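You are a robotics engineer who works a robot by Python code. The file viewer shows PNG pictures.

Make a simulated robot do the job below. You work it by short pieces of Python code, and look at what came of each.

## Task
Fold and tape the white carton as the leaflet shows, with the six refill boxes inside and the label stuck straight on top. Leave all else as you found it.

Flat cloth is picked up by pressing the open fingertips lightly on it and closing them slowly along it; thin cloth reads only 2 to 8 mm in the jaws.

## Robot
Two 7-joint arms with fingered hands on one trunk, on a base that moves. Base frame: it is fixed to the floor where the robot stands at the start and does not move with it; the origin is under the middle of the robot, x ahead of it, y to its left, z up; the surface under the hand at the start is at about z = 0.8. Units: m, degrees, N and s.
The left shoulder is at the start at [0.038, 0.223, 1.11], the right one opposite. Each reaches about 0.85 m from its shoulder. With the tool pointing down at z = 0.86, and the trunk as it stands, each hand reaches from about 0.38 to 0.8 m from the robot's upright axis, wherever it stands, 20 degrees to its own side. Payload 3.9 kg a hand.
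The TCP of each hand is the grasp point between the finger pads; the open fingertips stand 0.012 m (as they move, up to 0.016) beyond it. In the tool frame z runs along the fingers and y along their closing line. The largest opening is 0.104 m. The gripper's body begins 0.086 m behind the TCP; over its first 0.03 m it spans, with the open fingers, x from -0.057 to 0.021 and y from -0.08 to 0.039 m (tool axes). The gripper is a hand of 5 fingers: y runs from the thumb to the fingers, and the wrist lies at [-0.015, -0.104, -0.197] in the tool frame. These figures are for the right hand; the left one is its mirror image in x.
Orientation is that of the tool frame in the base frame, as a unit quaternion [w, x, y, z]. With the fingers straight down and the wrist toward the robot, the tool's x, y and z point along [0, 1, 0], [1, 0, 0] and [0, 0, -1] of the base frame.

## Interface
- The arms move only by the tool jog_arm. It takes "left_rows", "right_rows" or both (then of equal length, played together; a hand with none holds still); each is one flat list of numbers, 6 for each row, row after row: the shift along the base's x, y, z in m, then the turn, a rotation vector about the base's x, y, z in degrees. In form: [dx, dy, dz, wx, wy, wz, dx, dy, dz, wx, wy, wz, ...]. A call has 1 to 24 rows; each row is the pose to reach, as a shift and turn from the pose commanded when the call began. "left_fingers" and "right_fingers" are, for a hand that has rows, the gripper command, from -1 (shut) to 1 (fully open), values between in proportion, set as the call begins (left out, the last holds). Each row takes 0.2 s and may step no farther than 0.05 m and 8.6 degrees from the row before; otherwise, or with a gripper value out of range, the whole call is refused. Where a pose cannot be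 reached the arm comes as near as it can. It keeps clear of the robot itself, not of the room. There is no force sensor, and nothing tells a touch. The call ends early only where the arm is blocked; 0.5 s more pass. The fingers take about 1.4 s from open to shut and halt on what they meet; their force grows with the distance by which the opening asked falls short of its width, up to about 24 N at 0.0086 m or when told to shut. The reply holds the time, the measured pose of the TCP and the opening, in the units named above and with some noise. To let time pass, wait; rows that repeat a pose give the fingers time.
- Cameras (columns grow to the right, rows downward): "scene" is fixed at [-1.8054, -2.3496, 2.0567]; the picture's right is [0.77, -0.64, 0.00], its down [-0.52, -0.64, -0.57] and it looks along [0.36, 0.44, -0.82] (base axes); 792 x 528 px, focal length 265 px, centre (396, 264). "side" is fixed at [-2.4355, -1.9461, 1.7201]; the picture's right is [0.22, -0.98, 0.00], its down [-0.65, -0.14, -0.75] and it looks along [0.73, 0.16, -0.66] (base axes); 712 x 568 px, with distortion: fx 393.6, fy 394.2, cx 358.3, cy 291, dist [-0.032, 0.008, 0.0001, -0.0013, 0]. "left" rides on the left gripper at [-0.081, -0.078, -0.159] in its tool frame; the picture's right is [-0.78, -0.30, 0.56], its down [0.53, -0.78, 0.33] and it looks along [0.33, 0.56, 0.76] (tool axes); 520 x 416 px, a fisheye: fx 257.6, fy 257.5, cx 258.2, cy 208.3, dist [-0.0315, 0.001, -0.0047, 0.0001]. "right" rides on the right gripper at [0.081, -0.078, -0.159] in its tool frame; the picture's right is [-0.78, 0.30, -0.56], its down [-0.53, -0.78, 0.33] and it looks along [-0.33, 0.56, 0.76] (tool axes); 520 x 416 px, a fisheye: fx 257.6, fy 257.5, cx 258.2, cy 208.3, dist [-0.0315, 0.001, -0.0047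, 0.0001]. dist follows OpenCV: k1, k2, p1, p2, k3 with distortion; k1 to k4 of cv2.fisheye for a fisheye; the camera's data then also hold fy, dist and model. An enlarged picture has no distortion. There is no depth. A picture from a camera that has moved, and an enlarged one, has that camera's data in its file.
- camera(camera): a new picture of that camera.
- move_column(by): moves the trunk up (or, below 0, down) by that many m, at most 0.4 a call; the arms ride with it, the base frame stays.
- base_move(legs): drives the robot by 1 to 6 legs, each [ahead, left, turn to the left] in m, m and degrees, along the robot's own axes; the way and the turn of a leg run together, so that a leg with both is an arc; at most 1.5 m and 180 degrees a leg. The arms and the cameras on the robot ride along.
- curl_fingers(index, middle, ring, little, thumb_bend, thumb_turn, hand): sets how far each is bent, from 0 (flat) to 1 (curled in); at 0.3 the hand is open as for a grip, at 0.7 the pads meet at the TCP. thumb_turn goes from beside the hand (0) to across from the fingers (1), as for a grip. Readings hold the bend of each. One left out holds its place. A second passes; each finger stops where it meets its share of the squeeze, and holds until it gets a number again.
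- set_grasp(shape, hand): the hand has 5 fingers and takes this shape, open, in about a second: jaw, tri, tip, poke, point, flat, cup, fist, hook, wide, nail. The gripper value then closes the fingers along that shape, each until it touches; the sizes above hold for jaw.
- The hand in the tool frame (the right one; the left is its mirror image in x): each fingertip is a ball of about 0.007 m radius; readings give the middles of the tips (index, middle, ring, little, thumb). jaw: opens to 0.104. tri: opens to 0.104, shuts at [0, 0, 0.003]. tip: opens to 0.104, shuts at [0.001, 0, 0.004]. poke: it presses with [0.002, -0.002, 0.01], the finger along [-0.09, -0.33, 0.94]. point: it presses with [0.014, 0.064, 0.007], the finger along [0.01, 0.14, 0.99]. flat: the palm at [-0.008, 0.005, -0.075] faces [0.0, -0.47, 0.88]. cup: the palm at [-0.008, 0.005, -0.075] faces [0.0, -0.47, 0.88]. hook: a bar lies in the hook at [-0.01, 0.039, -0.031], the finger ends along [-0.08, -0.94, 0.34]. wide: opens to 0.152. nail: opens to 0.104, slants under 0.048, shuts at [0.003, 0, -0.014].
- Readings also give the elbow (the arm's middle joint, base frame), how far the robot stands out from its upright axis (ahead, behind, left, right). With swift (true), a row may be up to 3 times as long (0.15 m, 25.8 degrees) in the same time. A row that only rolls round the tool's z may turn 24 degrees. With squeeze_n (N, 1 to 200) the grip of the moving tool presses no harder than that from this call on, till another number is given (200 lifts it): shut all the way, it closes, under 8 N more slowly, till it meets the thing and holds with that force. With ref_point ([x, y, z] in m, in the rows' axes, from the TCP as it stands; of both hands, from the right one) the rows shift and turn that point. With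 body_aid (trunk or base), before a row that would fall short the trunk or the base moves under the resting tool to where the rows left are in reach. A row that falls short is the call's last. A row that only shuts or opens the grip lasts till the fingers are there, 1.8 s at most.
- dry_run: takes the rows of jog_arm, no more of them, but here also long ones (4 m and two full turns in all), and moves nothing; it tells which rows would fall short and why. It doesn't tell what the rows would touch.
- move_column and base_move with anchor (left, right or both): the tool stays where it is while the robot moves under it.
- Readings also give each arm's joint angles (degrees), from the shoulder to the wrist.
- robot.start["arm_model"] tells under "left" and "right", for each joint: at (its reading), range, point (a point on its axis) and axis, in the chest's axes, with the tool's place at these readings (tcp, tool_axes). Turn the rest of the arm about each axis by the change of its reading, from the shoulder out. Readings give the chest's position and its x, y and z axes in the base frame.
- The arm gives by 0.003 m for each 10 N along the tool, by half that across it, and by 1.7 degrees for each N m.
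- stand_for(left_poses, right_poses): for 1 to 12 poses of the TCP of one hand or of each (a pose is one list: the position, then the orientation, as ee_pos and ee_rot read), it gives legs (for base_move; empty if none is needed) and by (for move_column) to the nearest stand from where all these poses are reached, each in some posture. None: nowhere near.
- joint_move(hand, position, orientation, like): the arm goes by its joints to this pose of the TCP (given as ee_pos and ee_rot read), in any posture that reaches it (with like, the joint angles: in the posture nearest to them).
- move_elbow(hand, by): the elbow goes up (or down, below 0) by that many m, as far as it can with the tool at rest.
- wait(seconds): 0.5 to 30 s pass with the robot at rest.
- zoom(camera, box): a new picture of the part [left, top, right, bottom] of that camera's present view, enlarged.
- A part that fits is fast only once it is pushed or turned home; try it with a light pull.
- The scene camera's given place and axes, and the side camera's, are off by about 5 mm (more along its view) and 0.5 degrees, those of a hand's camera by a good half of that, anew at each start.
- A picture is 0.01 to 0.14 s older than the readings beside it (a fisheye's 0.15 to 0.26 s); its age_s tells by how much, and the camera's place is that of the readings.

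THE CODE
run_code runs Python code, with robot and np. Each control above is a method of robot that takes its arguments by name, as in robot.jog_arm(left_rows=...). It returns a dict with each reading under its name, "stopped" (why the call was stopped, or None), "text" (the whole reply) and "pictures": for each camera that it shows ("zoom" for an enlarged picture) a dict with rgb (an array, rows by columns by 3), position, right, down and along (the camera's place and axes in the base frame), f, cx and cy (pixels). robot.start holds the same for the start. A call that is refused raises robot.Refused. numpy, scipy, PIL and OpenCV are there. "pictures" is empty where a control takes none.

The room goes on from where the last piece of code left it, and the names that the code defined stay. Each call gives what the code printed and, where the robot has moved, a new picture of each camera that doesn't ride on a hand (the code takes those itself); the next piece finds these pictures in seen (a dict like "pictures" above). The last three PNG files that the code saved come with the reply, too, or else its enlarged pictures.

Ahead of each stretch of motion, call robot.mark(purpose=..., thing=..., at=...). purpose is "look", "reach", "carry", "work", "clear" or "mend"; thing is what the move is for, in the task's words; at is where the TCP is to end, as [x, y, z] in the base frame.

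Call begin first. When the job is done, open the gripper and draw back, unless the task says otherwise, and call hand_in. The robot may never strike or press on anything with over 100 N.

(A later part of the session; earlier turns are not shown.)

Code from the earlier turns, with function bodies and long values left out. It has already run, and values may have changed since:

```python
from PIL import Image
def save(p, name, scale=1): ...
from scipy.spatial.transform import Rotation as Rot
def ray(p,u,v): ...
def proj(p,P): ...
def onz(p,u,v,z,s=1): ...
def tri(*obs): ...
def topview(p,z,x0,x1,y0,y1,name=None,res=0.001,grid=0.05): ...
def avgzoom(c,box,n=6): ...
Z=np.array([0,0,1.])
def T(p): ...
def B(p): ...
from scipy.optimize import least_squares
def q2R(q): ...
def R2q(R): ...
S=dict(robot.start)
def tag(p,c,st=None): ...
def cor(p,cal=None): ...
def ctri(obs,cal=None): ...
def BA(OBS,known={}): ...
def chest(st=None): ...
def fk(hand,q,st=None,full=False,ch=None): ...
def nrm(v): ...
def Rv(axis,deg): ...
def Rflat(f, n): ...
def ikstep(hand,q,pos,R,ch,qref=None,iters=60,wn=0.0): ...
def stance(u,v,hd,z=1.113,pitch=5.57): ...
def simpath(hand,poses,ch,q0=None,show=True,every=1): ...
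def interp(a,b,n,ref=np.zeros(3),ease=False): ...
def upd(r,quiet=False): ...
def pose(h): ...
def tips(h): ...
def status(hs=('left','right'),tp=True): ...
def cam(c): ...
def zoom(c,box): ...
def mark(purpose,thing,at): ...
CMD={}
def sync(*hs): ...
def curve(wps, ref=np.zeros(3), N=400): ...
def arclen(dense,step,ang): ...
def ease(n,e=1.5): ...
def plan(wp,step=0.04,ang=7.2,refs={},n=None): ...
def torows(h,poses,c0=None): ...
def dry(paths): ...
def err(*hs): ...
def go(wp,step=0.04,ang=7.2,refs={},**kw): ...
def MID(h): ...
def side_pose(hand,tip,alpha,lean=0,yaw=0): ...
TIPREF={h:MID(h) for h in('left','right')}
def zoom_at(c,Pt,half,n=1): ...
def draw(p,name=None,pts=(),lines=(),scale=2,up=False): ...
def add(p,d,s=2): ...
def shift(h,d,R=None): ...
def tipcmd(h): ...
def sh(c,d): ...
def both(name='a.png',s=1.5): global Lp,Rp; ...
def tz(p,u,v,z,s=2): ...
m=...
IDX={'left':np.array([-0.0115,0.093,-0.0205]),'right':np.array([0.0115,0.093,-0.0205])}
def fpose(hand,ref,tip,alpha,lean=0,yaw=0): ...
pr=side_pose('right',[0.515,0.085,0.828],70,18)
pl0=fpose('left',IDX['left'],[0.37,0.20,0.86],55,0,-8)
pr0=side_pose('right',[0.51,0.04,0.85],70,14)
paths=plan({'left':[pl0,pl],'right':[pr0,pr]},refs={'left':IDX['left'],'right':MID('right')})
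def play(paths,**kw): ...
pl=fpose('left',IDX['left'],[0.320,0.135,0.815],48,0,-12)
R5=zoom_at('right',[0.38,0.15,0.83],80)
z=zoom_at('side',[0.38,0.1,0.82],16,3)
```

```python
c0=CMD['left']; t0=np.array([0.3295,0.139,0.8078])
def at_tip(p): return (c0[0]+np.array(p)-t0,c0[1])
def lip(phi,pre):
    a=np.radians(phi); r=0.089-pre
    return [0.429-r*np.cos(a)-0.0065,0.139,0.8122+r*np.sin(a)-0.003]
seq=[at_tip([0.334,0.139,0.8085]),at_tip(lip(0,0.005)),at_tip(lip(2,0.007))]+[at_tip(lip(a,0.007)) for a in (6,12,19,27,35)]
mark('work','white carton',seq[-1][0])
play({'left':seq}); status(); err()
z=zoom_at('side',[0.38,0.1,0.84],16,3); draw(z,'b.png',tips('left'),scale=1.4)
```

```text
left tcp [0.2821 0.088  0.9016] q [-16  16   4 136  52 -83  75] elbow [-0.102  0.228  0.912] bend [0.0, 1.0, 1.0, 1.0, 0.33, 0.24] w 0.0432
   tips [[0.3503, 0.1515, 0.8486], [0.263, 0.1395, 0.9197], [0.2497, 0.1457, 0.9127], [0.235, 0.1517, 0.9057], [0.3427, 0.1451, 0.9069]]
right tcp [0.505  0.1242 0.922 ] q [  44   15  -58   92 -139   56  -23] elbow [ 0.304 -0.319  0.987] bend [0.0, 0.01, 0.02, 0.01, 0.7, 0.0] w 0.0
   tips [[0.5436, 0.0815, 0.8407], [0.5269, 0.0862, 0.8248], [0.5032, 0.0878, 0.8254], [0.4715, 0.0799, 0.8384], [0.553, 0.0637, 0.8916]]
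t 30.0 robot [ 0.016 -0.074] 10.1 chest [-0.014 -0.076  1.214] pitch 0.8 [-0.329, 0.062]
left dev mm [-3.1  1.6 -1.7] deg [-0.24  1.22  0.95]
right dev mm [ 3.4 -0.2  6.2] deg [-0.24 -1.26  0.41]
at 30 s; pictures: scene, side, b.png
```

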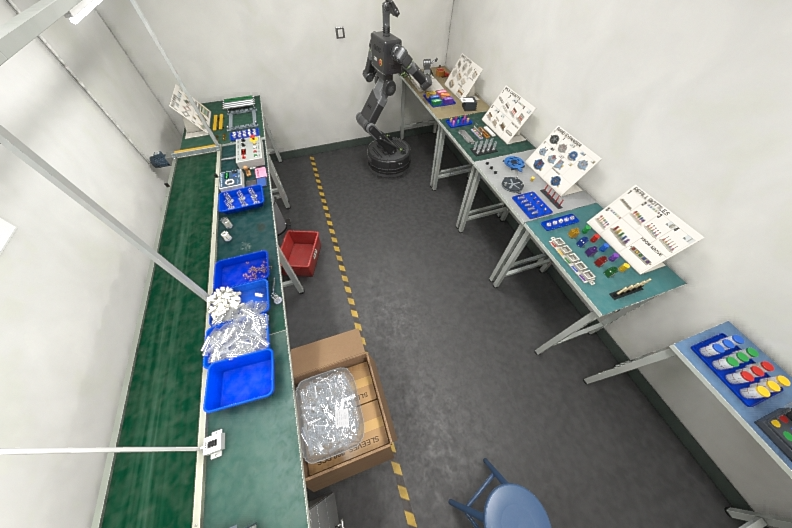

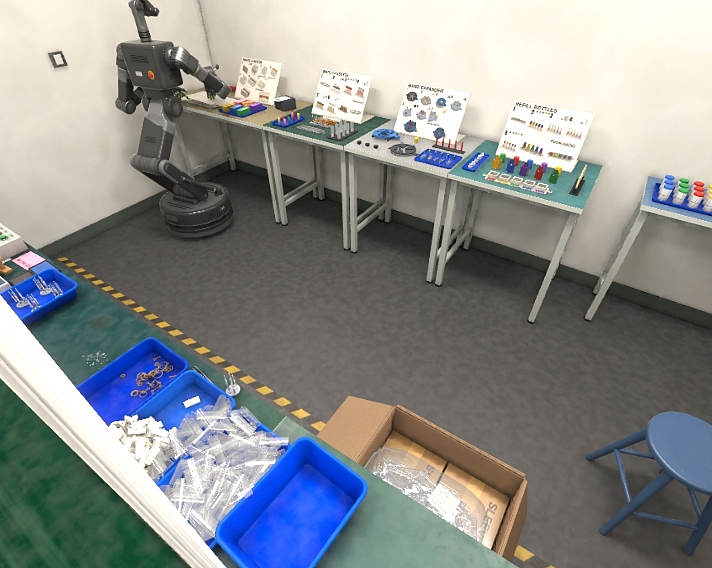

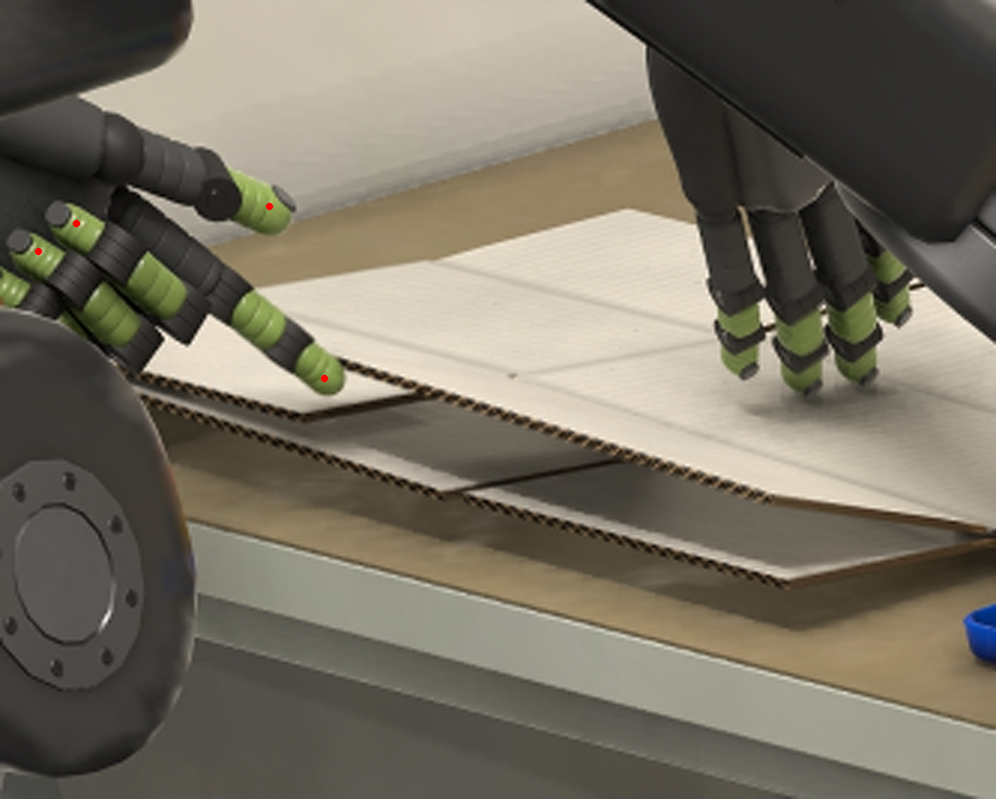

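```python
seq=[at_tip(p) for p in ([0.363,0.136,0.866],[0.373,0.133,0.874],[0.385,0.131,0.880],[0.398,0.130,0.882],[0.411,0.130,0.881],[0.423,0.130,0.877])]
mark('work','white carton',seq[-1][0])
play({'left':seq}); status(); err()
z=zoom_at('side',[0.42,0.1,0.86],20,3); draw(z,'b.png',tips('left'),scale=1.4)
```

```text
left tcp [0.3498 0.079  0.9222] q [ -1  14  -1 128  48 -88  81] elbow [-0.018  0.231  0.894] bend [0.0, 1.0, 1.0, 1.0, 0.34, 0.21] w 0.0424
   tips [[0.4188, 0.1422, 0.8723], [0.3304, 0.1303, 0.9406], [0.317, 0.1365, 0.9336], [0.3024, 0.1425, 0.9266], [0.4101, 0.1364, 0.928]]
right tcp [0.5035 0.1232 0.9213] q [  44   15  -58   92 -140   56  -23] elbow [ 0.304 -0.319  0.987] bend [0.0, 0.0, 0.01, 0.01, 0.7, 0.0] w 0.0
   tips [[0.5427, 0.0799, 0.8407], [0.5251, 0.0836, 0.8221], [0.5019, 0.0847, 0.8236], [0.4706, 0.0784, 0.8378], [0.5517, 0.0624, 0.8918]]
t 32.2 robot [ 0.016 -0.074] 10.1 chest [-0.014 -0.076  1.214] pitch 0.8 [-0.329, 0.062]
left dev mm [-3.1  1.6 -1.9] deg [0.11 1.07 1.22]
right dev mm [ 1.9 -1.2  5.5] deg [-0.67 -1.74  0.27]
at 32 s; pictures: scene, side, b.png
```

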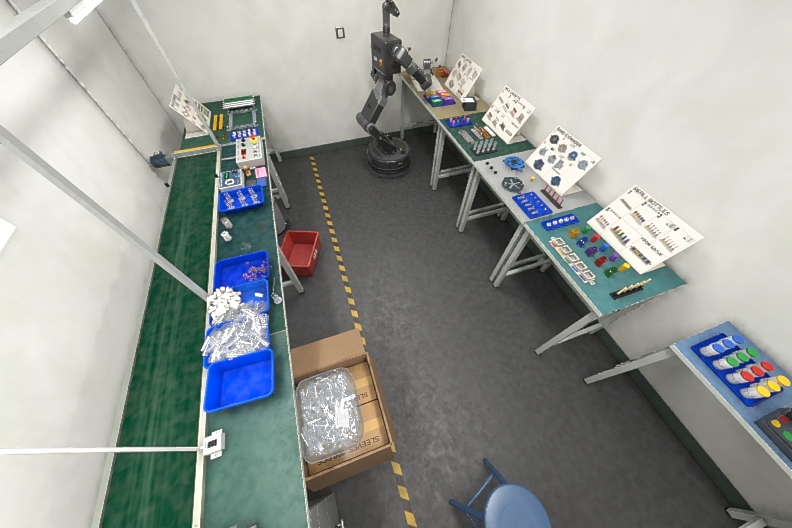

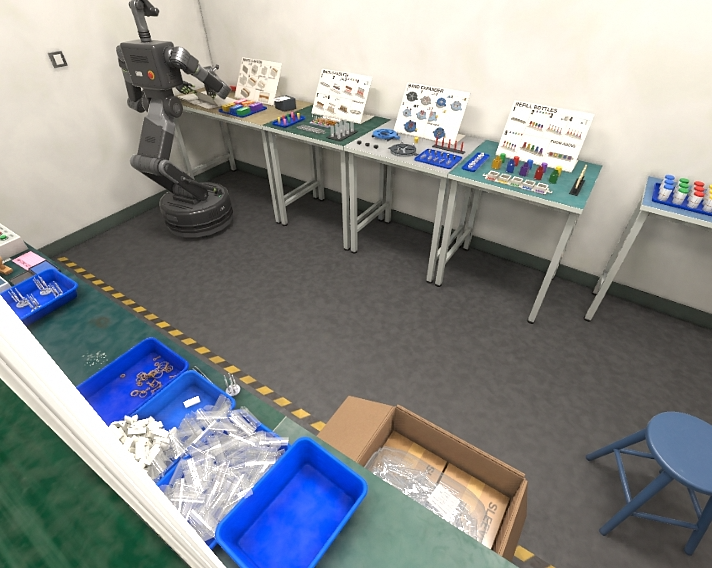

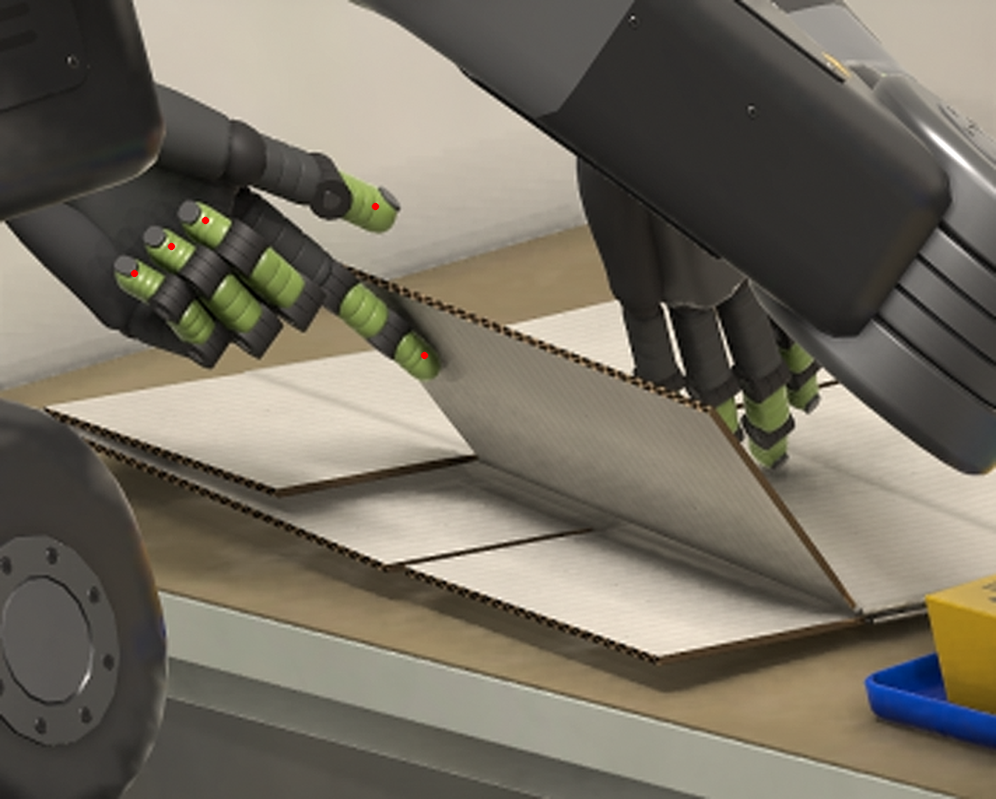

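```python
CL,CW,HL,HS,FL=0.2585,0.1815,0.104,0.096,0.0885   # between inner hinge lines
WN=['bot','right','top','left']
def carton(pos,R,theta,fl,out=0.003):
    # local axes: e1 along the long wall, e2 along the tube, e3 across; fl[(wall,'n'/'f')] = angle folded inward
    th=np.radians(theta); d=np.array([CW*np.cos(th),0,CW*np.sin(th)]); c0=-(np.array([CL,0,0])+d)/2
    A=c0; Bq=A+[CL,0,0]; C=Bq+d; D=A+d; P={}; e2=np.array([0,1.,0])
    for name,(p,q) in zip(WN,((A,Bq),(Bq,C),(C,D),(D,A))):
        t=nrm(q-p); nin=np.cross(t,e2); H=HL if name in('bot','top') else HS
        if name in('bot','top'): pass
        p2=p-nin*out; q2=q-nin*out
        P[name]=np.array([p2-e2*H/2,q2-e2*H/2,q2+e2*H/2,p2+e2*H/2])
        for e,sg in(('n',-1),('f',1)):
            a=np.radians(fl.get((name,e),0)); dirv=sg*e2*np.cos(a)+nin*np.sin(a); nf=-nin*np.cos(a)+sg*e2*np.sin(a)
            h0=p+t*0.003+sg*e2*H/2-nin*0.0015+nf*(out-0.0015); h1=q-t*0.003+sg*e2*H/2-nin*0.0015+nf*(out-0.0015)
            P[name+e]=np.array([h0,h0+dirv*FL,h1+dirv*FL,h1])
    return {k:pos+v@R.T for k,v in P.items()}
R_LIE=np.array([[0,-1,0],[1,0,0],[0,0,1.]]).T
def clines(P,keys=None): return [np.vstack([v,v[:1]]) for k,v in P.items() if keys is None or k in keys]
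def cfit(obs,pos,R,theta,fl,free=(),fit_theta=False,prior=0.0,extra=None):
    # obs: (picture,u,v,scale,panel,corner)
    cs={id(o[0]):cor(o[0]) for o in obs}
    def unpack(x):
        f=dict(fl); f.update({k:x[7+i] for i,k in enumerate(free)})
        return x[:3],Rot.from_rotvec(x[3:6]).as_matrix()@R,(x[6] if fit_theta else theta),f
    def res(x):
        P=carton(*unpack(x)); out=[]
        for p,u,v,s,k,i in obs:
            o,d=ray(cs[id(p)],(u+.5)/s-.5,(v+.5)/s-.5); out+=list(np.cross(d,B(P[k][i])-o)*1000)
        out+=list((x[:3]-pos)*(prior+1))+list(x[3:6]*(prior+1)*0.1)+[(x[6]-theta)*1e-3]+[(x[7+i]-fl.get(k,0))*1e-3 for i,k in enumerate(free)]
        if extra: out+=list(extra(P,*unpack(x)))
        return np.array(out)
    r=least_squares(res,np.concatenate([pos,[0,0,0,theta],[fl.get(k,0) for k in free]]),x_scale=np.array([.01]*3+[.1]*3+[5]*(1+len(free))))
    e=np.linalg.norm(r.fun[:3*len(obs)].reshape(-1,3),axis=1); pos,R2,th,f=unpack(r.x)
    print('res mm',e.round(1)); print('pos',pos.round(4),'rot vs guess',np.degrees(r.x[3:6]).round(1),'theta',round(th,1),{k:round(v,1) for k,v in f.items()})
    return pos,R2,th,f
Lq=zoom_at('left',[0.47,0.12,0.82],140); draw(Lq,'a.png',scale=2)
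zq=zoom_at('scene',[0.47,0.12,0.83],22,4); draw(zq,'b.png',scale=1.4)
```

```text
at 32 s; pictures: a.png, b.png
```

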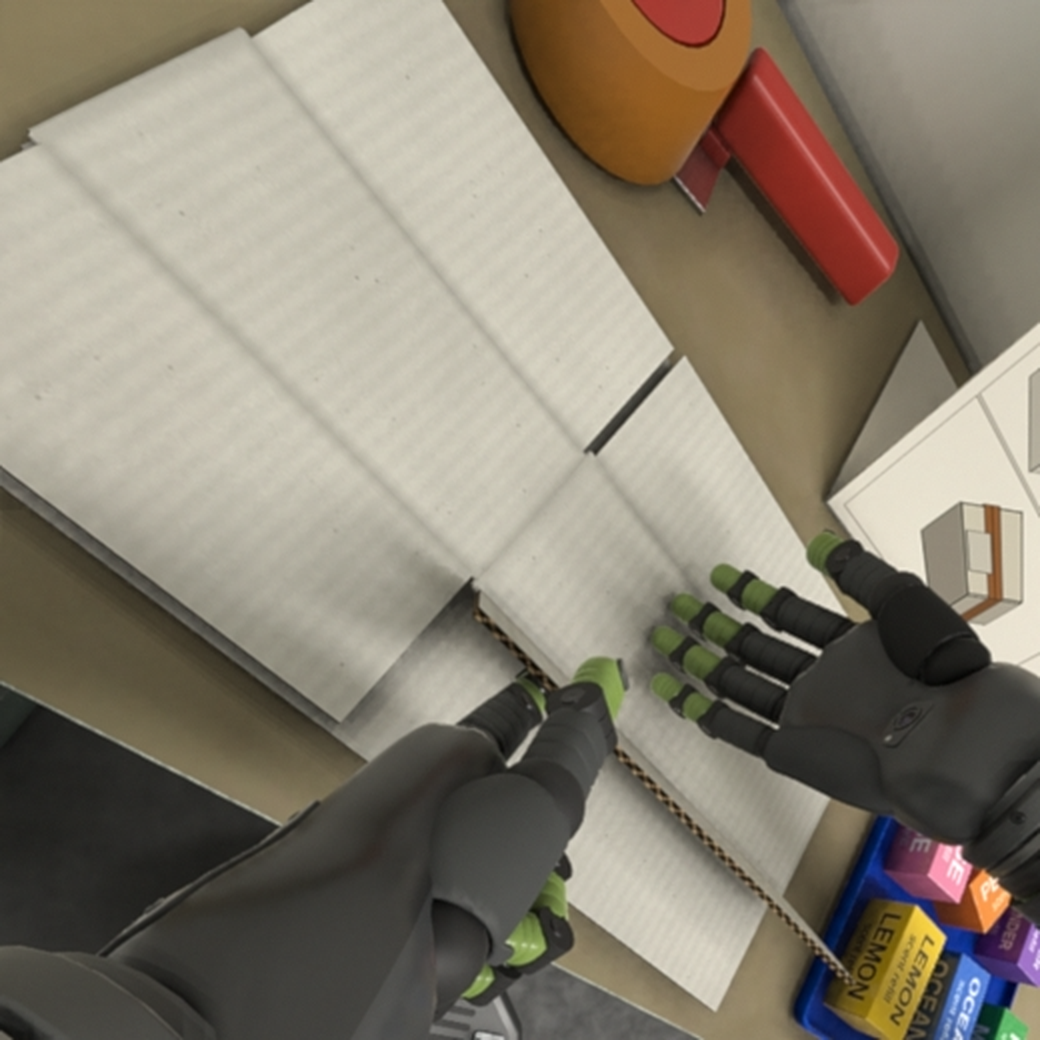

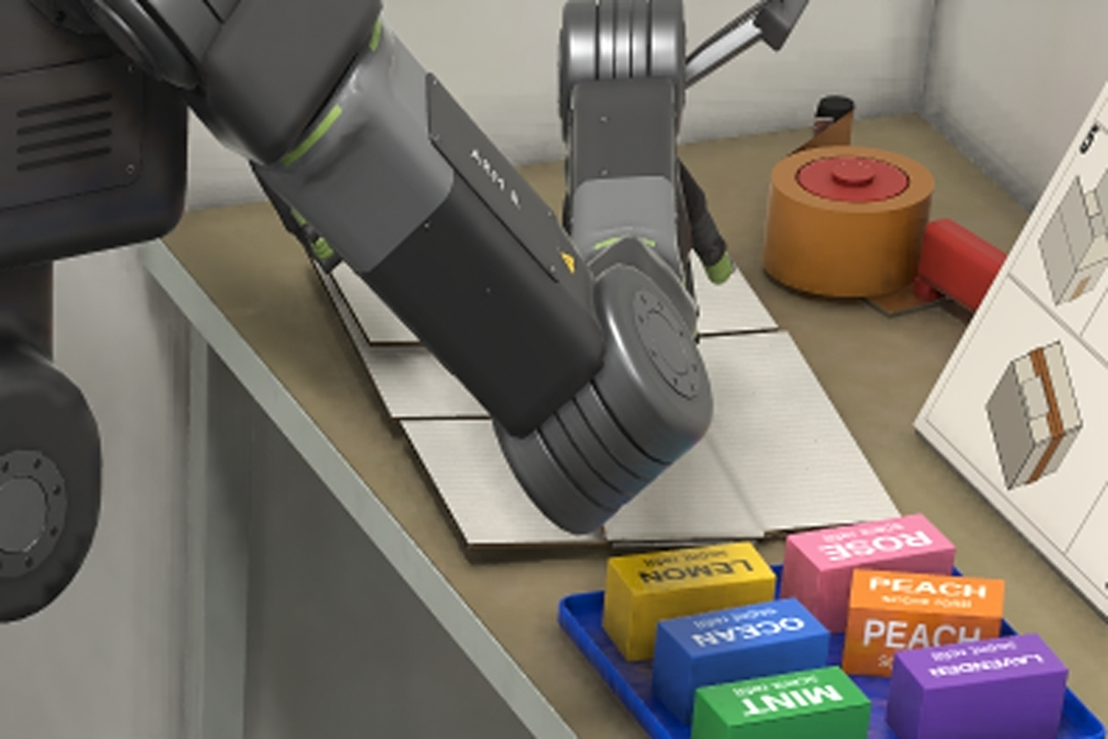

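```python
obs=[(Lq,29,130,2,'left',1),(Lq,243,28,2,'left',2),(Lq,340,721,2,'leftn',1),(Lq,675,349,2,'leftf',1),(Lq,684,355,2,'topf',2),(Lq,478,590,2,'topn',2),(Lq,853,981,2,'topn',1),(Lq,716,1010,2,'rightn',2),
(z,47,409,1.4,'leftn',2),(z,277,490,1.4,'leftn',1),(z,712,408,1.4,'topn',1),(z,390,571,1.4,'botn',2),(z,660,663,1.4,'rightn',2),(z,863,610,1.4,'top',0),
(zq,778,328,1.4,'leftf',1),(zq,786,332,1.4,'topf',2),(zq,370,343,1.4,'leftn',1),(zq,468,547,1.4,'rightn',2)]
CP=cfit(obs,np.array([0.49,0.12,0.81]),R_LIE,2.8,{('top','n'):-70},free=[('top','n'),('top','f'),('left','f')])
P=carton(*CP)
for k in('top','topn','botn','bot','right'): print(k,P[k].round(3).tolist())
```

```text
res mm [1.5 1.  3.2 0.6 1.9 1.6 1.3 4.3 2.3 1.8 3.7 1.1 2.9 1.2 2.4 1.9 0.8 1.8]
pos [0.5025 0.1331 0.8078] rot vs guess [ 2.1  4.5 -7. ] theta 2.8 {('top', 'n'): np.float64(-59.0), ('top', 'f'): np.float64(-6.1), ('left', 'f'): np.float64(-6.1)}
top [[0.425, -0.079, 0.813], [0.456, 0.177, 0.821], [0.559, 0.165, 0.812], [0.527, -0.092, 0.804]]
topn [[0.426, -0.076, 0.812], [0.387, -0.074, 0.891], [0.418, 0.177, 0.899], [0.457, 0.174, 0.82]]
botn [[0.477, 0.355, 0.811], [0.39, 0.365, 0.818], [0.359, 0.115, 0.811], [0.446, 0.104, 0.803]]
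bot [[0.478, 0.358, 0.811], [0.446, 0.101, 0.803], [0.549, 0.089, 0.795], [0.58, 0.345, 0.803]]
right [[0.45, 0.101, 0.803], [0.428, -0.079, 0.806], [0.523, -0.091, 0.799], [0.545, 0.089, 0.795]]
at 32 s; pictures: none, as the robot has not moved
```

```python
seq=[at_tip(p) for p in ([0.426,0.130,0.866],[0.430,0.130,0.850],[0.434,0.130,0.833],[0.437,0.130,0.818],[0.438,0.130,0.808],[0.438,0.130,0.802])]
mark('work','white carton',seq[-1][0])
play({'left':seq}); status(); err()
z=zoom_at('side',[0.42,0.1,0.86],20,3); draw(z,'b.png',tips('left'),scale=1.4)
```

```text
left tcp [0.3674 0.0804 0.8544] q [ -5  13  -3 117  47 -74  69] elbow [-0.034  0.219  0.892] bend [0.03, 1.0, 1.0, 1.0, 0.33, 0.12] w 0.0387
   tips [[0.4368, 0.1306, 0.8114], [0.3475, 0.1316, 0.8725], [0.3346, 0.138, 0.8649], [0.3204, 0.1442, 0.8572], [0.4278, 0.1372, 0.8642]]
right tcp [0.5021 0.1228 0.9231] q [  44   15  -58   92 -139   56  -23] elbow [ 0.299 -0.32   0.986] bend [0.0, 0.0, 0.0, 0.01, 0.7, 0.0] w 0.0
   tips [[0.5405, 0.0801, 0.8418], [0.5222, 0.0859, 0.8248], [0.4984, 0.0803, 0.8237], [0.4684, 0.0785, 0.8396], [0.55, 0.0622, 0.8927]]
t 34.1 robot [ 0.016 -0.074] 10.1 chest [-0.014 -0.077  1.215] pitch 0.8 [-0.329, 0.062]
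left dev mm [-0.5  3.   5.3] deg [ 0.9  -1.88  0.78]
right dev mm [ 0.5 -1.6  7.3] deg [-0.24 -1.18  0.32]
at 34 s; pictures: scene, side, b.png
```

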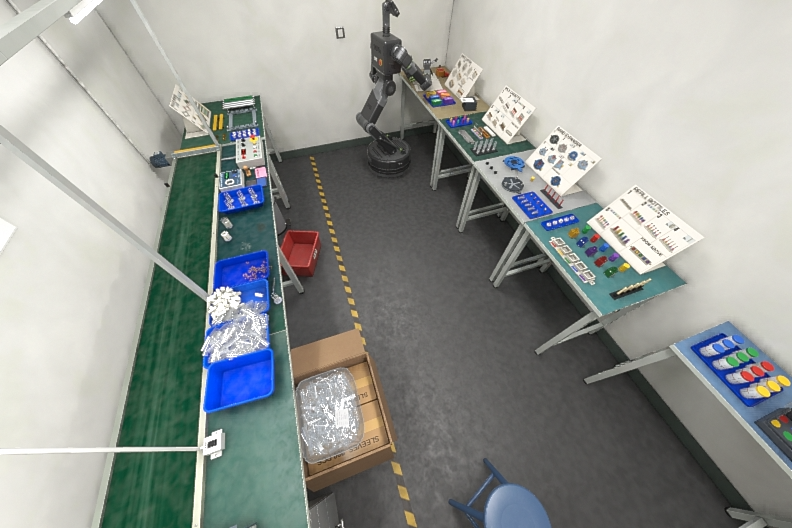

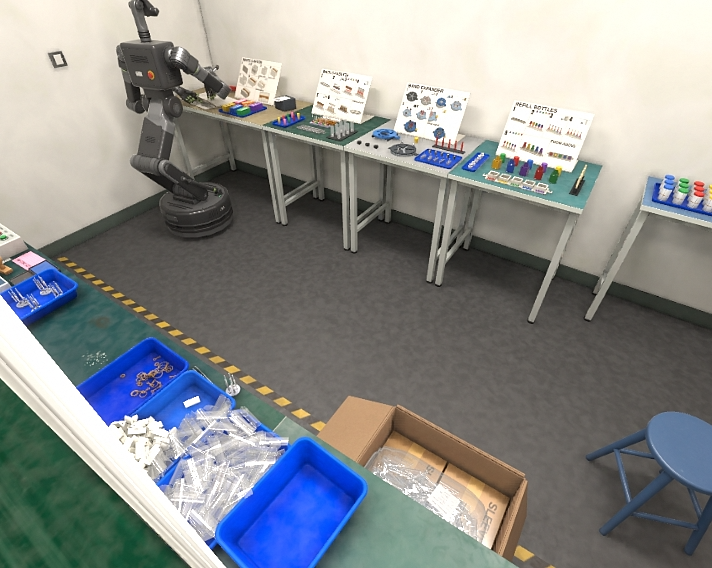

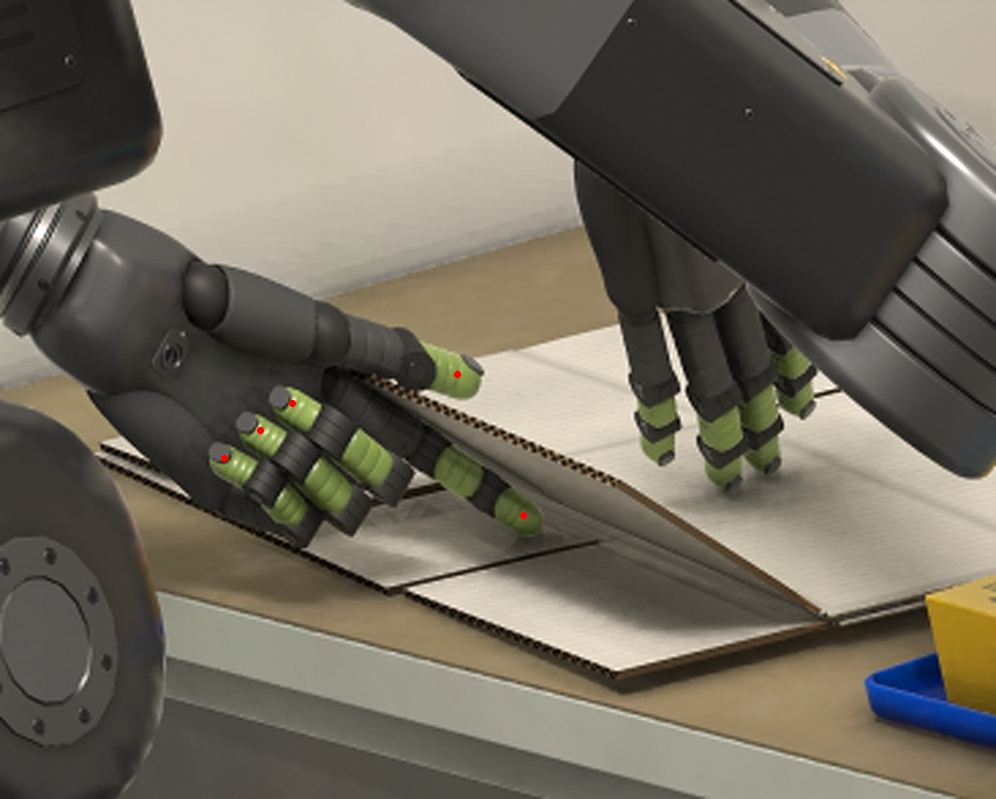

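```python
r=upd(robot.curl_fingers(hand='left',thumb_bend=0.25,thumb_turn=1.0))
pr=side_pose('right',[0.470,-0.112,0.830],67,8,-3); pr0=side_pose('right',[0.505,0.03,0.85],70,15)
mark('reach','white carton',pr[0])
go({'right':[shift('right',[0,-0.003,0.02]),pr0,pr]},refs=TIPREF)
status(); err()
z=zoom_at('side',[0.44,0.1,0.86],24,3); draw(z,'b.png',tips('left'),scale=1.4)
Lq=zoom_at('left',[0.47,0.08,0.82],140); draw(Lq,'a.png',scale=2)
```

```text
left tcp [0.3698 0.0785 0.8547] q [ -4  13  -3 117  47 -74  68] elbow [-0.035  0.218  0.894] bend [0.01, 1.0, 1.0, 1.0, 0.33, 0.22] w 0.1316
   tips [[0.44, 0.1298, 0.8109], [0.3502, 0.1298, 0.8728], [0.3373, 0.1363, 0.8652], [0.3232, 0.1427, 0.8575], [0.4148, 0.0953, 0.9524]]
right tcp [ 0.4602 -0.0613  0.9203] q [  35   44  -53  121 -138   63  -19] elbow [ 0.251 -0.477  1.017] bend [0.0, 0.02, 0.0, 0.01, 0.7, 0.0] w 0.0
   tips [[0.4968, -0.12, 0.8487], [0.48, -0.1115, 0.8313], [0.4566, -0.1171, 0.8295], [0.4248, -0.1168, 0.8445], [0.5039, -0.1295, 0.9022]]
t 38.2 robot [ 0.016 -0.074] 10.1 chest [-0.013 -0.078  1.215] pitch 0.8 [-0.329, 0.062]
left dev mm [1.9 1.1 5.6] deg [ 1.05 -2.18  0.37]
right dev mm [-0.9 -2.8  0.8] deg [-0.08  0.07 -0.16]
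at 38 s; pictures: scene, side, b.png, a.png
```

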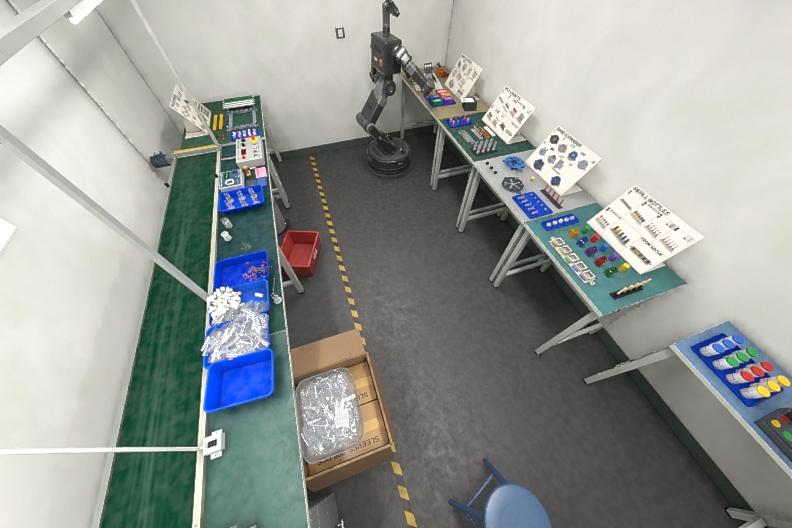

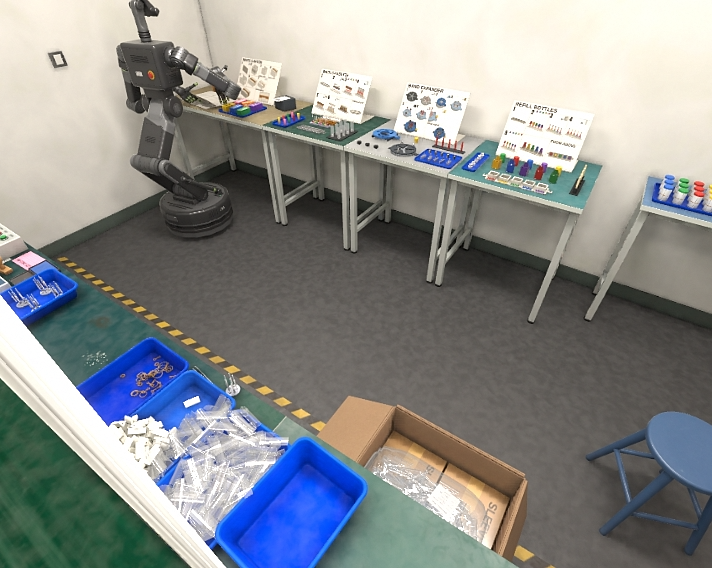

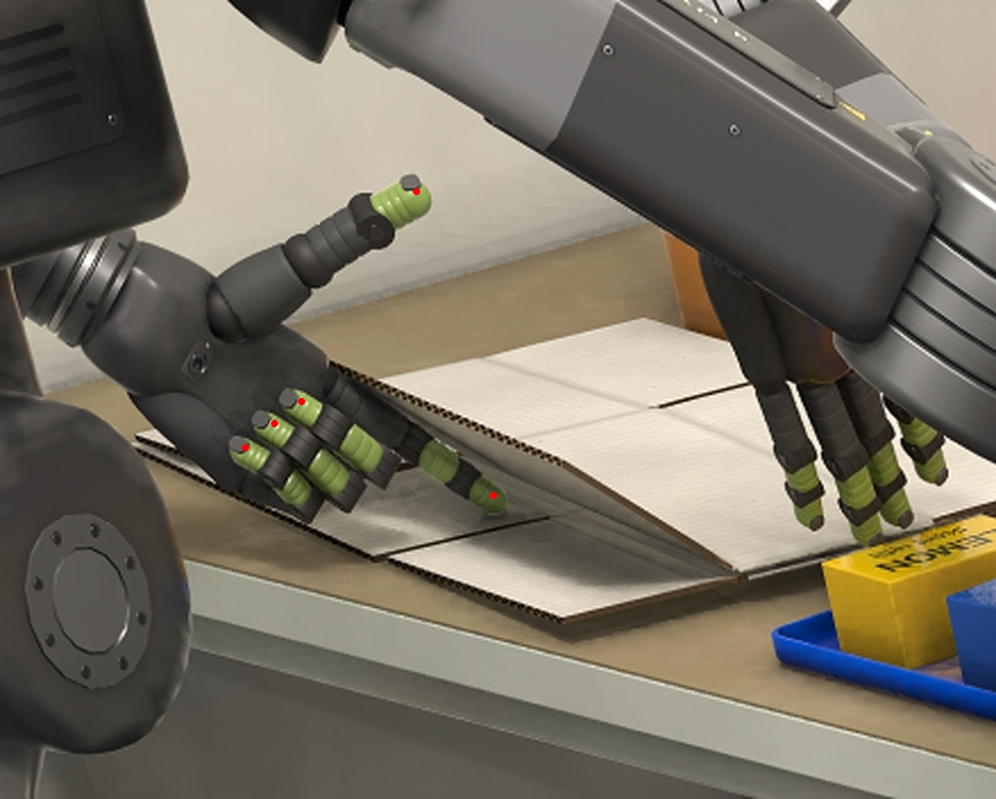

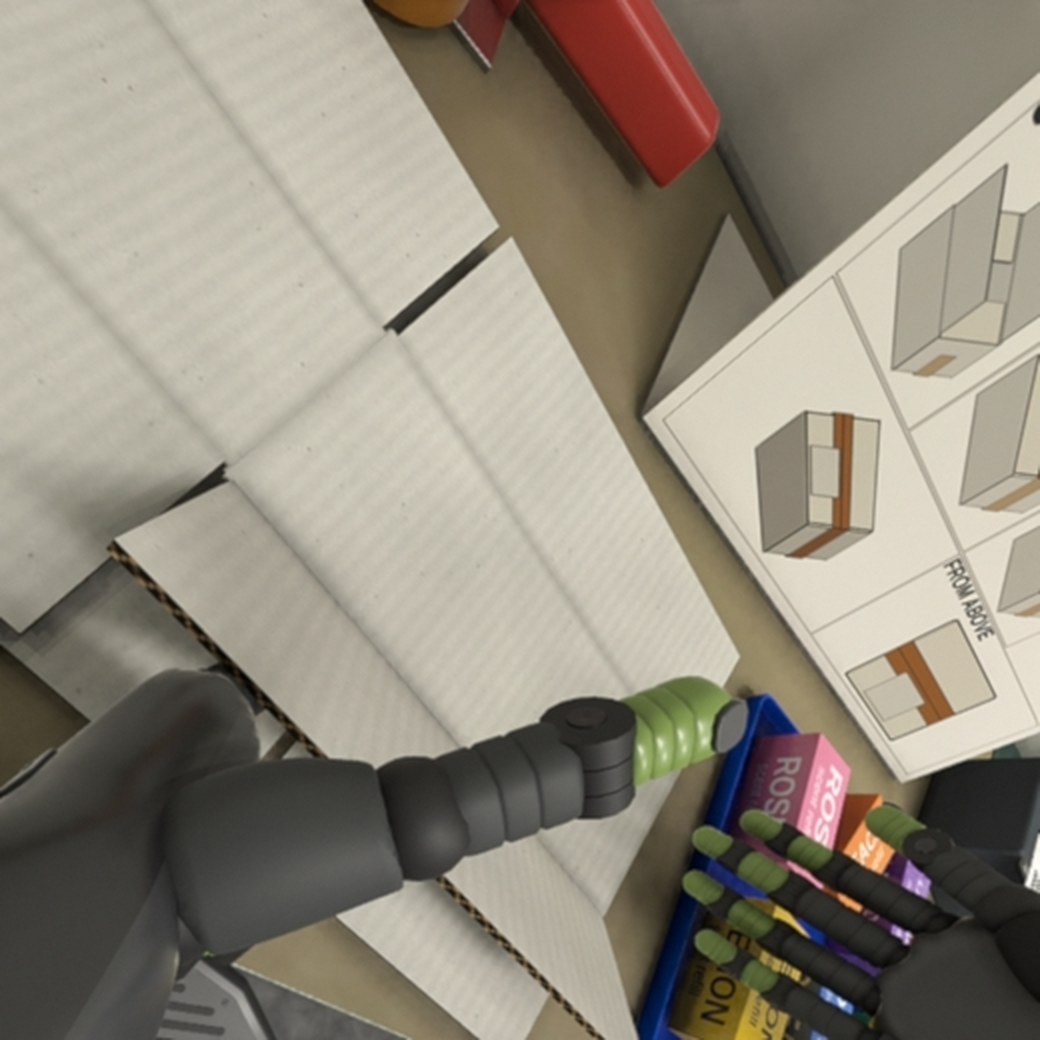

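```python
print(S['left_fingertips'],S['left_bend'])
r=upd(robot.curl_fingers(hand='left',thumb_bend=0.6,thumb_turn=1.0))
print(r['text'][-300:]); status(['left']); print(S['left_fingertips'])
obs=[(Lq,498,227,2,'leftf',1),(Lq,512,238,2,'topf',2),(Lq,740,657,2,'topf',1),(Lq,114,541,2,'topn',2),(Lq,22,632,2,'leftn',1),(Lq,604,915,2,'top',0),
(z,137,435,1.4,'leftn',2),(z,565,460,1.4,'topn',1),(z,376,560,1.4,'botn',2),(z,561,620,1.4,'rightn',2),(z,746,573,1.4,'top',0),(z,644,318,1.4,'leftf',2)]
CP=cfit(obs,np.array([0.49,0.12,0.81]),R_LIE,2.8,{('top','n'):-40},free=[('top','n')])
P=carton(*CP)
for k in('top','topn','botn','bot','right'): print(k,P[k].round(3).tolist())
z=zoom_at('side',[0.44,0.1,0.86],24,3); draw(z,'b.png',tips('left'),scale=1.2)
```

```text
[[-0.0106, 0.0944, -0.0213], [0.0095, -0.0069, -0.0566], [0.0249, -0.0088, -0.0617], [0.0412, -0.0116, -0.0668], [-0.0966, -0.0236, -0.0442]] [0.01, 1.0, 1.0, 1.0, 0.33, 0.22]
bow: [0.0676, -0.5346, 1.0174]
trunk travel left (down, up): [-0.329, 0.062]
robot x, y, heading: [-0.0116, -0.0751, -10.5]
stands out: [0.486, 0.35, 0.353, 0.516]
chest position: [-0.0393, -0.0686, 1.2152]
chest axes: [[0.9826, -0.1854, -0.0142], [0.1854, 0.9827, 0.0005], [0.0138, -0.0031, 0.9999]]
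left tcp [0.3697 0.0785 0.8547] q [ -4  13  -3 117  47 -74  68] elbow [-0.035  0.218  0.894] bend [0.0, 1.0, 1.0, 1.0, 0.34, 0.63] w 0.1149
   tips [[0.44, 0.1297, 0.8109], [0.3501, 0.1298, 0.8728], [0.3372, 0.1363, 0.8652], [0.3231, 0.1426, 0.8575], [0.3862, 0.0654, 0.9107]]
t 39.5 robot [ 0.016 -0.074] 10.1 chest [-0.013 -0.078  1.215] pitch 0.8 [-0.329, 0.062]
[[-0.0106, 0.0944, -0.0213], [0.0095, -0.0069, -0.0566], [0.0249, -0.0088, -0.0617], [0.0412, -0.0116, -0.0668], [-0.0525, -0.028, -0.0058]]
res mm [1.  0.5 0.5 0.7 1.  1.1 0.5 1.4 0.6 3.1 5.2 1.2]
pos [0.5123 0.1343 0.8088] rot vs guess [ -0.2  -0.7 -12.2] theta 2.8 {('top', 'n'): np.float64(-41.0)}
top [[0.415, -0.07, 0.816], [0.47, 0.183, 0.815], [0.571, 0.161, 0.817], [0.517, -0.092, 0.818]]
topn [[0.417, -0.067, 0.816], [0.351, -0.052, 0.873], [0.404, 0.194, 0.872], [0.47, 0.18, 0.815]]
botn [[0.507, 0.357, 0.8], [0.421, 0.376, 0.799], [0.368, 0.129, 0.8], [0.454, 0.11, 0.801]]
bot [[0.508, 0.36, 0.8], [0.453, 0.108, 0.801], [0.555, 0.086, 0.802], [0.61, 0.338, 0.801]]
right [[0.457, 0.107, 0.801], [0.419, -0.071, 0.81], [0.513, -0.091, 0.812], [0.551, 0.086, 0.802]]
at 40 s; pictures: scene, side, b.png
```

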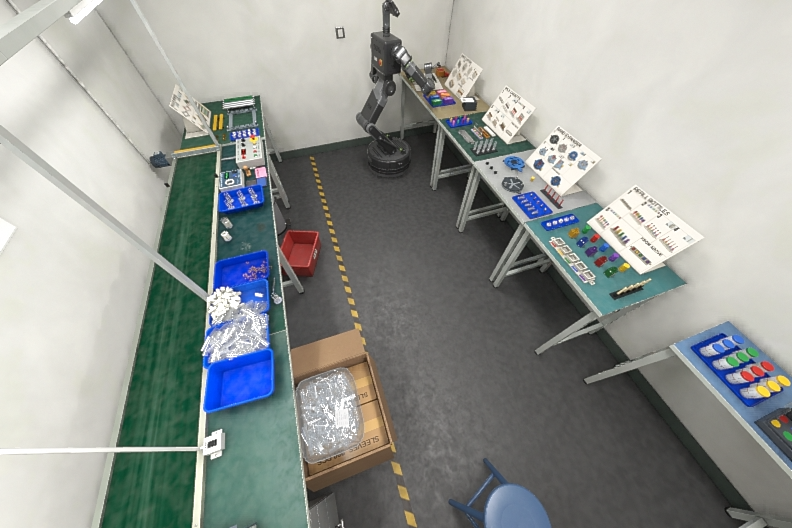

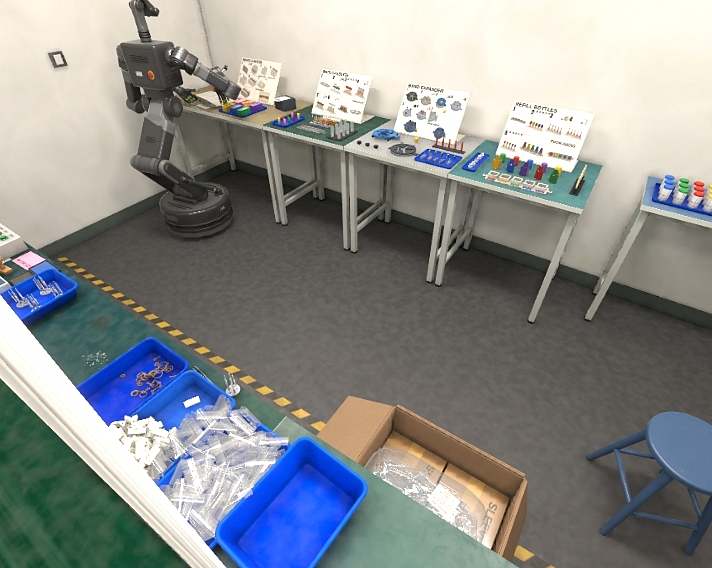

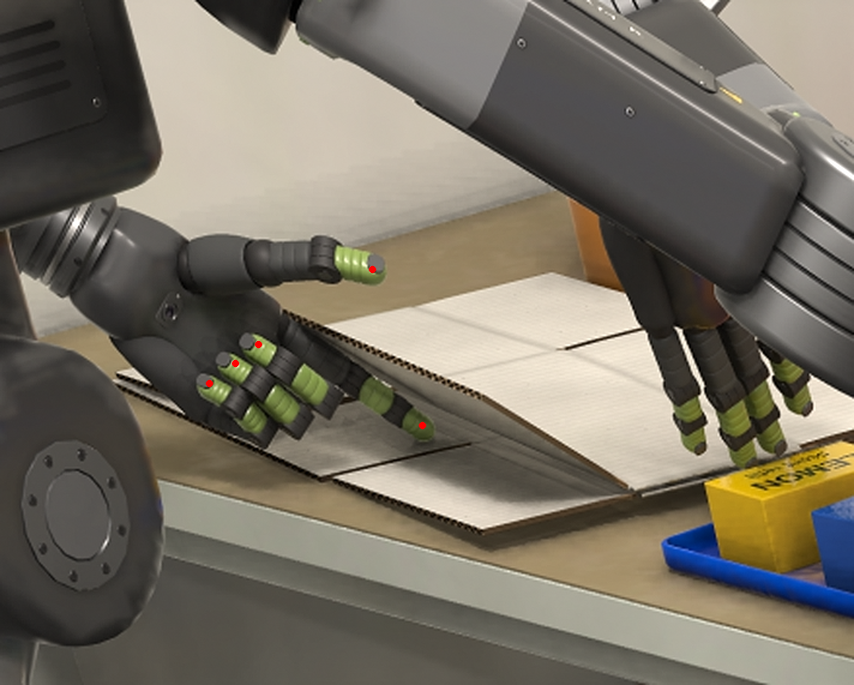

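```python
r=upd(robot.curl_fingers(hand='left',thumb_bend=0.3,thumb_turn=1.0)); print(tips('left')[4],S['left_bend'])
yw=-12.2; e=np.array([-np.sin(np.radians(yw)),np.cos(np.radians(yw)),0]); B0=np.array([0.494,0.099,0.803])
offs=np.array([0,0.0025,0])   # commanded minus measured for the right hand
def rball(th,pre,beta=15,lean=8):
    a=np.radians(th); b=np.radians(beta); r=0.1825-pre
    p=B0+e*(-r*np.cos(a)-0.0015*np.sin(a)-0.0065*np.cos(b))+Z*(r*np.sin(a)-0.0015*np.cos(a)-0.0065*np.sin(b))
    return side_pose('right',p+offs,67,lean,yw)
p0=rball(2.8,-0.008); p0=(p0[0]+[0,0,0.8082-(p0[0]+p0[1]@MID('right'))[2]],p0[1])
print(p0[0]+p0[1]@MID('right'))
mark('work','white carton',rball(40,0.008)[0])
seq=plan({'right':[sh(p0,[0,-0.004,0.012]),p0]},step=0.015,refs=TIPREF)['right']
seq+=[sh(p0,e*0.007),sh(p0,e*0.013),sh(p0,e*0.017+Z*0.001)]
seq+=[rball(th,0.009,15+0.5*(l-8),l) for th,l in((5,9),(8,11),(12,13),(17,15),(23,17),(29,18),(35,18))]
play({'right':seq}); status(); err()
z=zoom_at('side',[0.44,0.1,0.88],26,3); draw(z,'b.png',tips('left'),scale=1.4)
```

```text
[0.3292 0.0562 0.8922] [0.0, 1.0, 1.0, 1.0, 0.15, 0.97]
[ 0.4524 -0.0907  0.8082]
left tcp [0.3685 0.078  0.8552] q [ -4  13  -4 117  46 -75  68] elbow [-0.035  0.218  0.894] bend [0.0, 1.0, 1.0, 1.0, 0.14, 0.97] w 0.1464
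   tips [[0.4416, 0.1366, 0.8124], [0.3489, 0.1292, 0.8735], [0.3361, 0.1357, 0.8659], [0.3219, 0.1421, 0.8582], [0.3272, 0.0554, 0.8913]]
right tcp [ 0.4591 -0.0102  0.9948] q [  37   33  -50  126 -148   73   -2] elbow [ 0.271 -0.425  0.997] bend [0.0, 0.0, 0.01, 0.01, 0.7, 0.0] w 0.0
   tips [[0.4889, -0.0623, 0.9153], [0.4739, -0.056, 0.8982], [0.4502, -0.0479, 0.897], [0.4186, -0.0468, 0.9106], [0.4923, -0.081, 0.9667]]
t 43.8 robot [ 0.016 -0.074] 10.1 chest [-0.013 -0.079  1.214] pitch 0.8 [-0.329, 0.062]
left dev mm [0.7 0.5 6.1] deg [ 1.23 -2.21  0.36]
right dev mm [ 0.3 -4.2 -1.6] deg [-0.92 -0.13 -0.23]
at 44 s; pictures: scene, side, b.png
```

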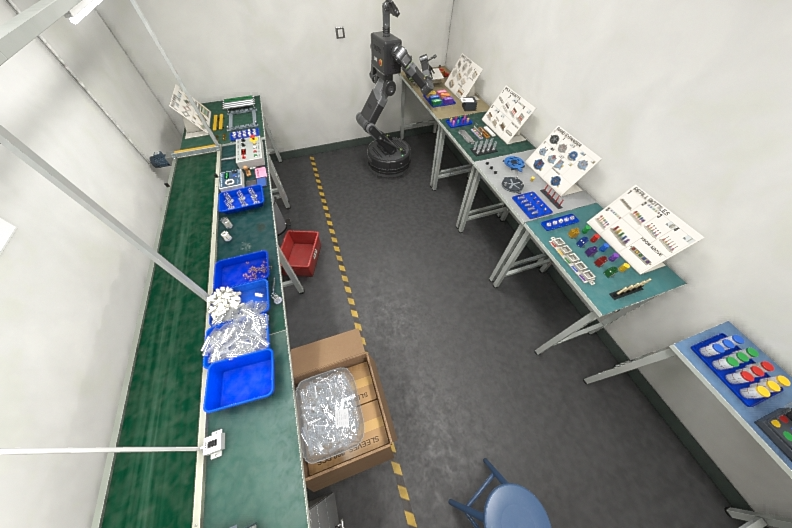

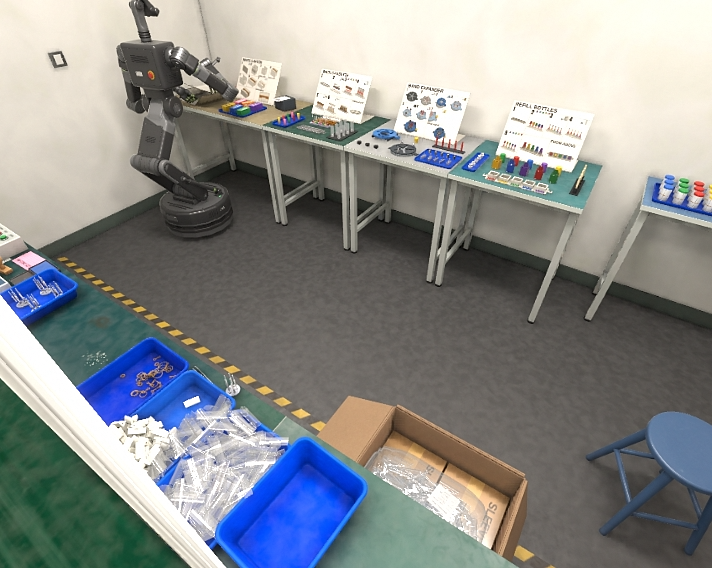

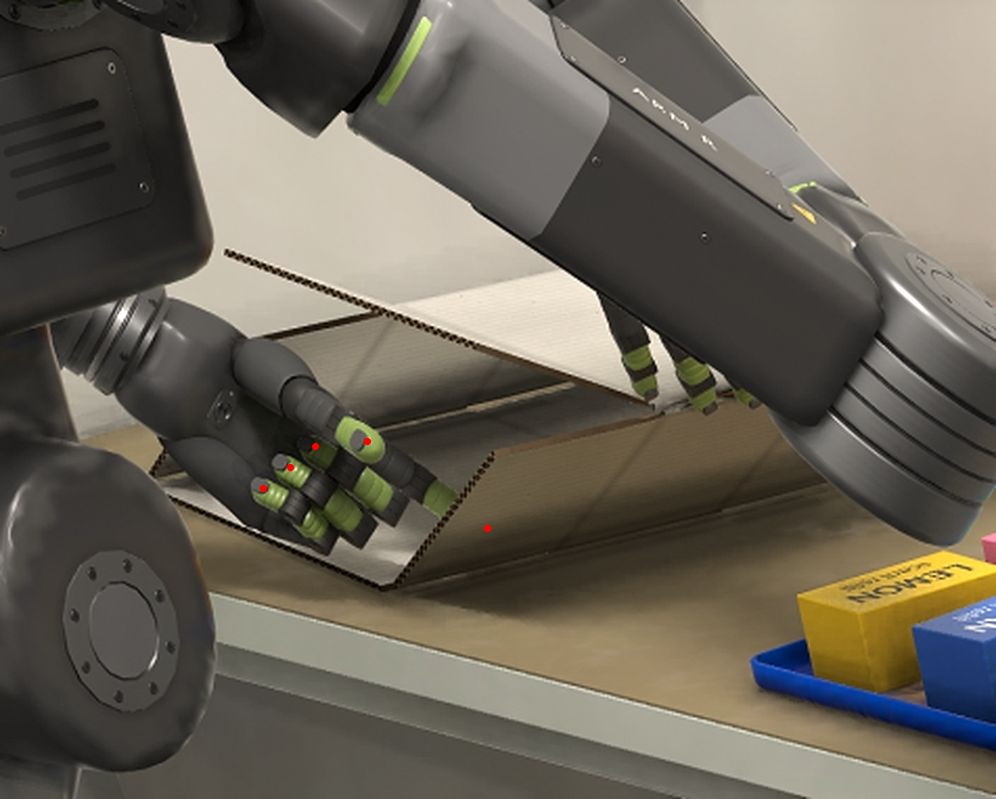

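```python
seq=[rball(th,pre,20,l) for th,pre,l in((39,0.010,18),(46,0.012,17),(54,0.014,15),(62,0.017,13),(70,0.020,10),(77,0.022,8),(82,0.023,6))]
simpath('right',seq,chest(),every=3)
mark('work','white carton',seq[-1][0])
play({'right':seq}); status(); err()
z=zoom_at('side',[0.46,0.15,0.92],28,3); draw(z,'b.png',tips('left'),scale=1.4)
Lq=cam('left'); Rq=cam('right'); Image.fromarray(np.hstack([draw(Lq,scale=1.5),draw(Rq,scale=1.5)])).save('a.png')
```

```text
0 [  39   31  -50  125 -147   74   -2] err 0.000 elbow [ 0.275 -0.412  0.995] wrist [ 0.341 -0.146  1.123]
3 [  50   18  -54  116 -146   86   -1] err 0.000 elbow [ 0.323 -0.331  1.018] wrist [ 0.356 -0.072  1.172]
6 [  59    5  -57  101 -146   91   -2] err 0.000 elbow [ 0.345 -0.255  1.051] wrist [0.374 0.01  1.196]
left tcp [0.3683 0.0802 0.8534] q [ -4  13  -3 116  46 -74  69] elbow [-0.03   0.219  0.894] bend [0.0, 1.0, 1.0, 1.0, 0.14, 0.97] w 0.1479
   tips [[0.4417, 0.1425, 0.8105], [0.3478, 0.1337, 0.8728], [0.3356, 0.1378, 0.8645], [0.3215, 0.1442, 0.8568], [0.3271, 0.0573, 0.8894]]
right tcp [0.4865 0.1205 1.0568] q [  67    7  -63  100 -139   93    3] elbow [ 0.369 -0.261  1.091] bend [0.0, 0.0, 0.0, 0.01, 0.7, 0.0] w 0.0
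   tips [[0.5124, 0.0491, 0.9923], [0.4991, 0.0509, 0.9748], [0.4757, 0.0552, 0.9749], [0.4419, 0.0638, 0.987], [0.5182, 0.0444, 1.0466]]
t 45.9 robot [ 0.015 -0.074] 10.1 chest [-0.016 -0.078  1.215] pitch 0.7 [-0.329, 0.062]
left dev mm [0.5 2.8 4.3] deg [ 1.58 -2.12  0.59]
right dev mm [-1.6 -9.1 10.7] deg [-4.3  -0.02 -0.51]
at 46 s; pictures: scene, side, b.png, a.png
```

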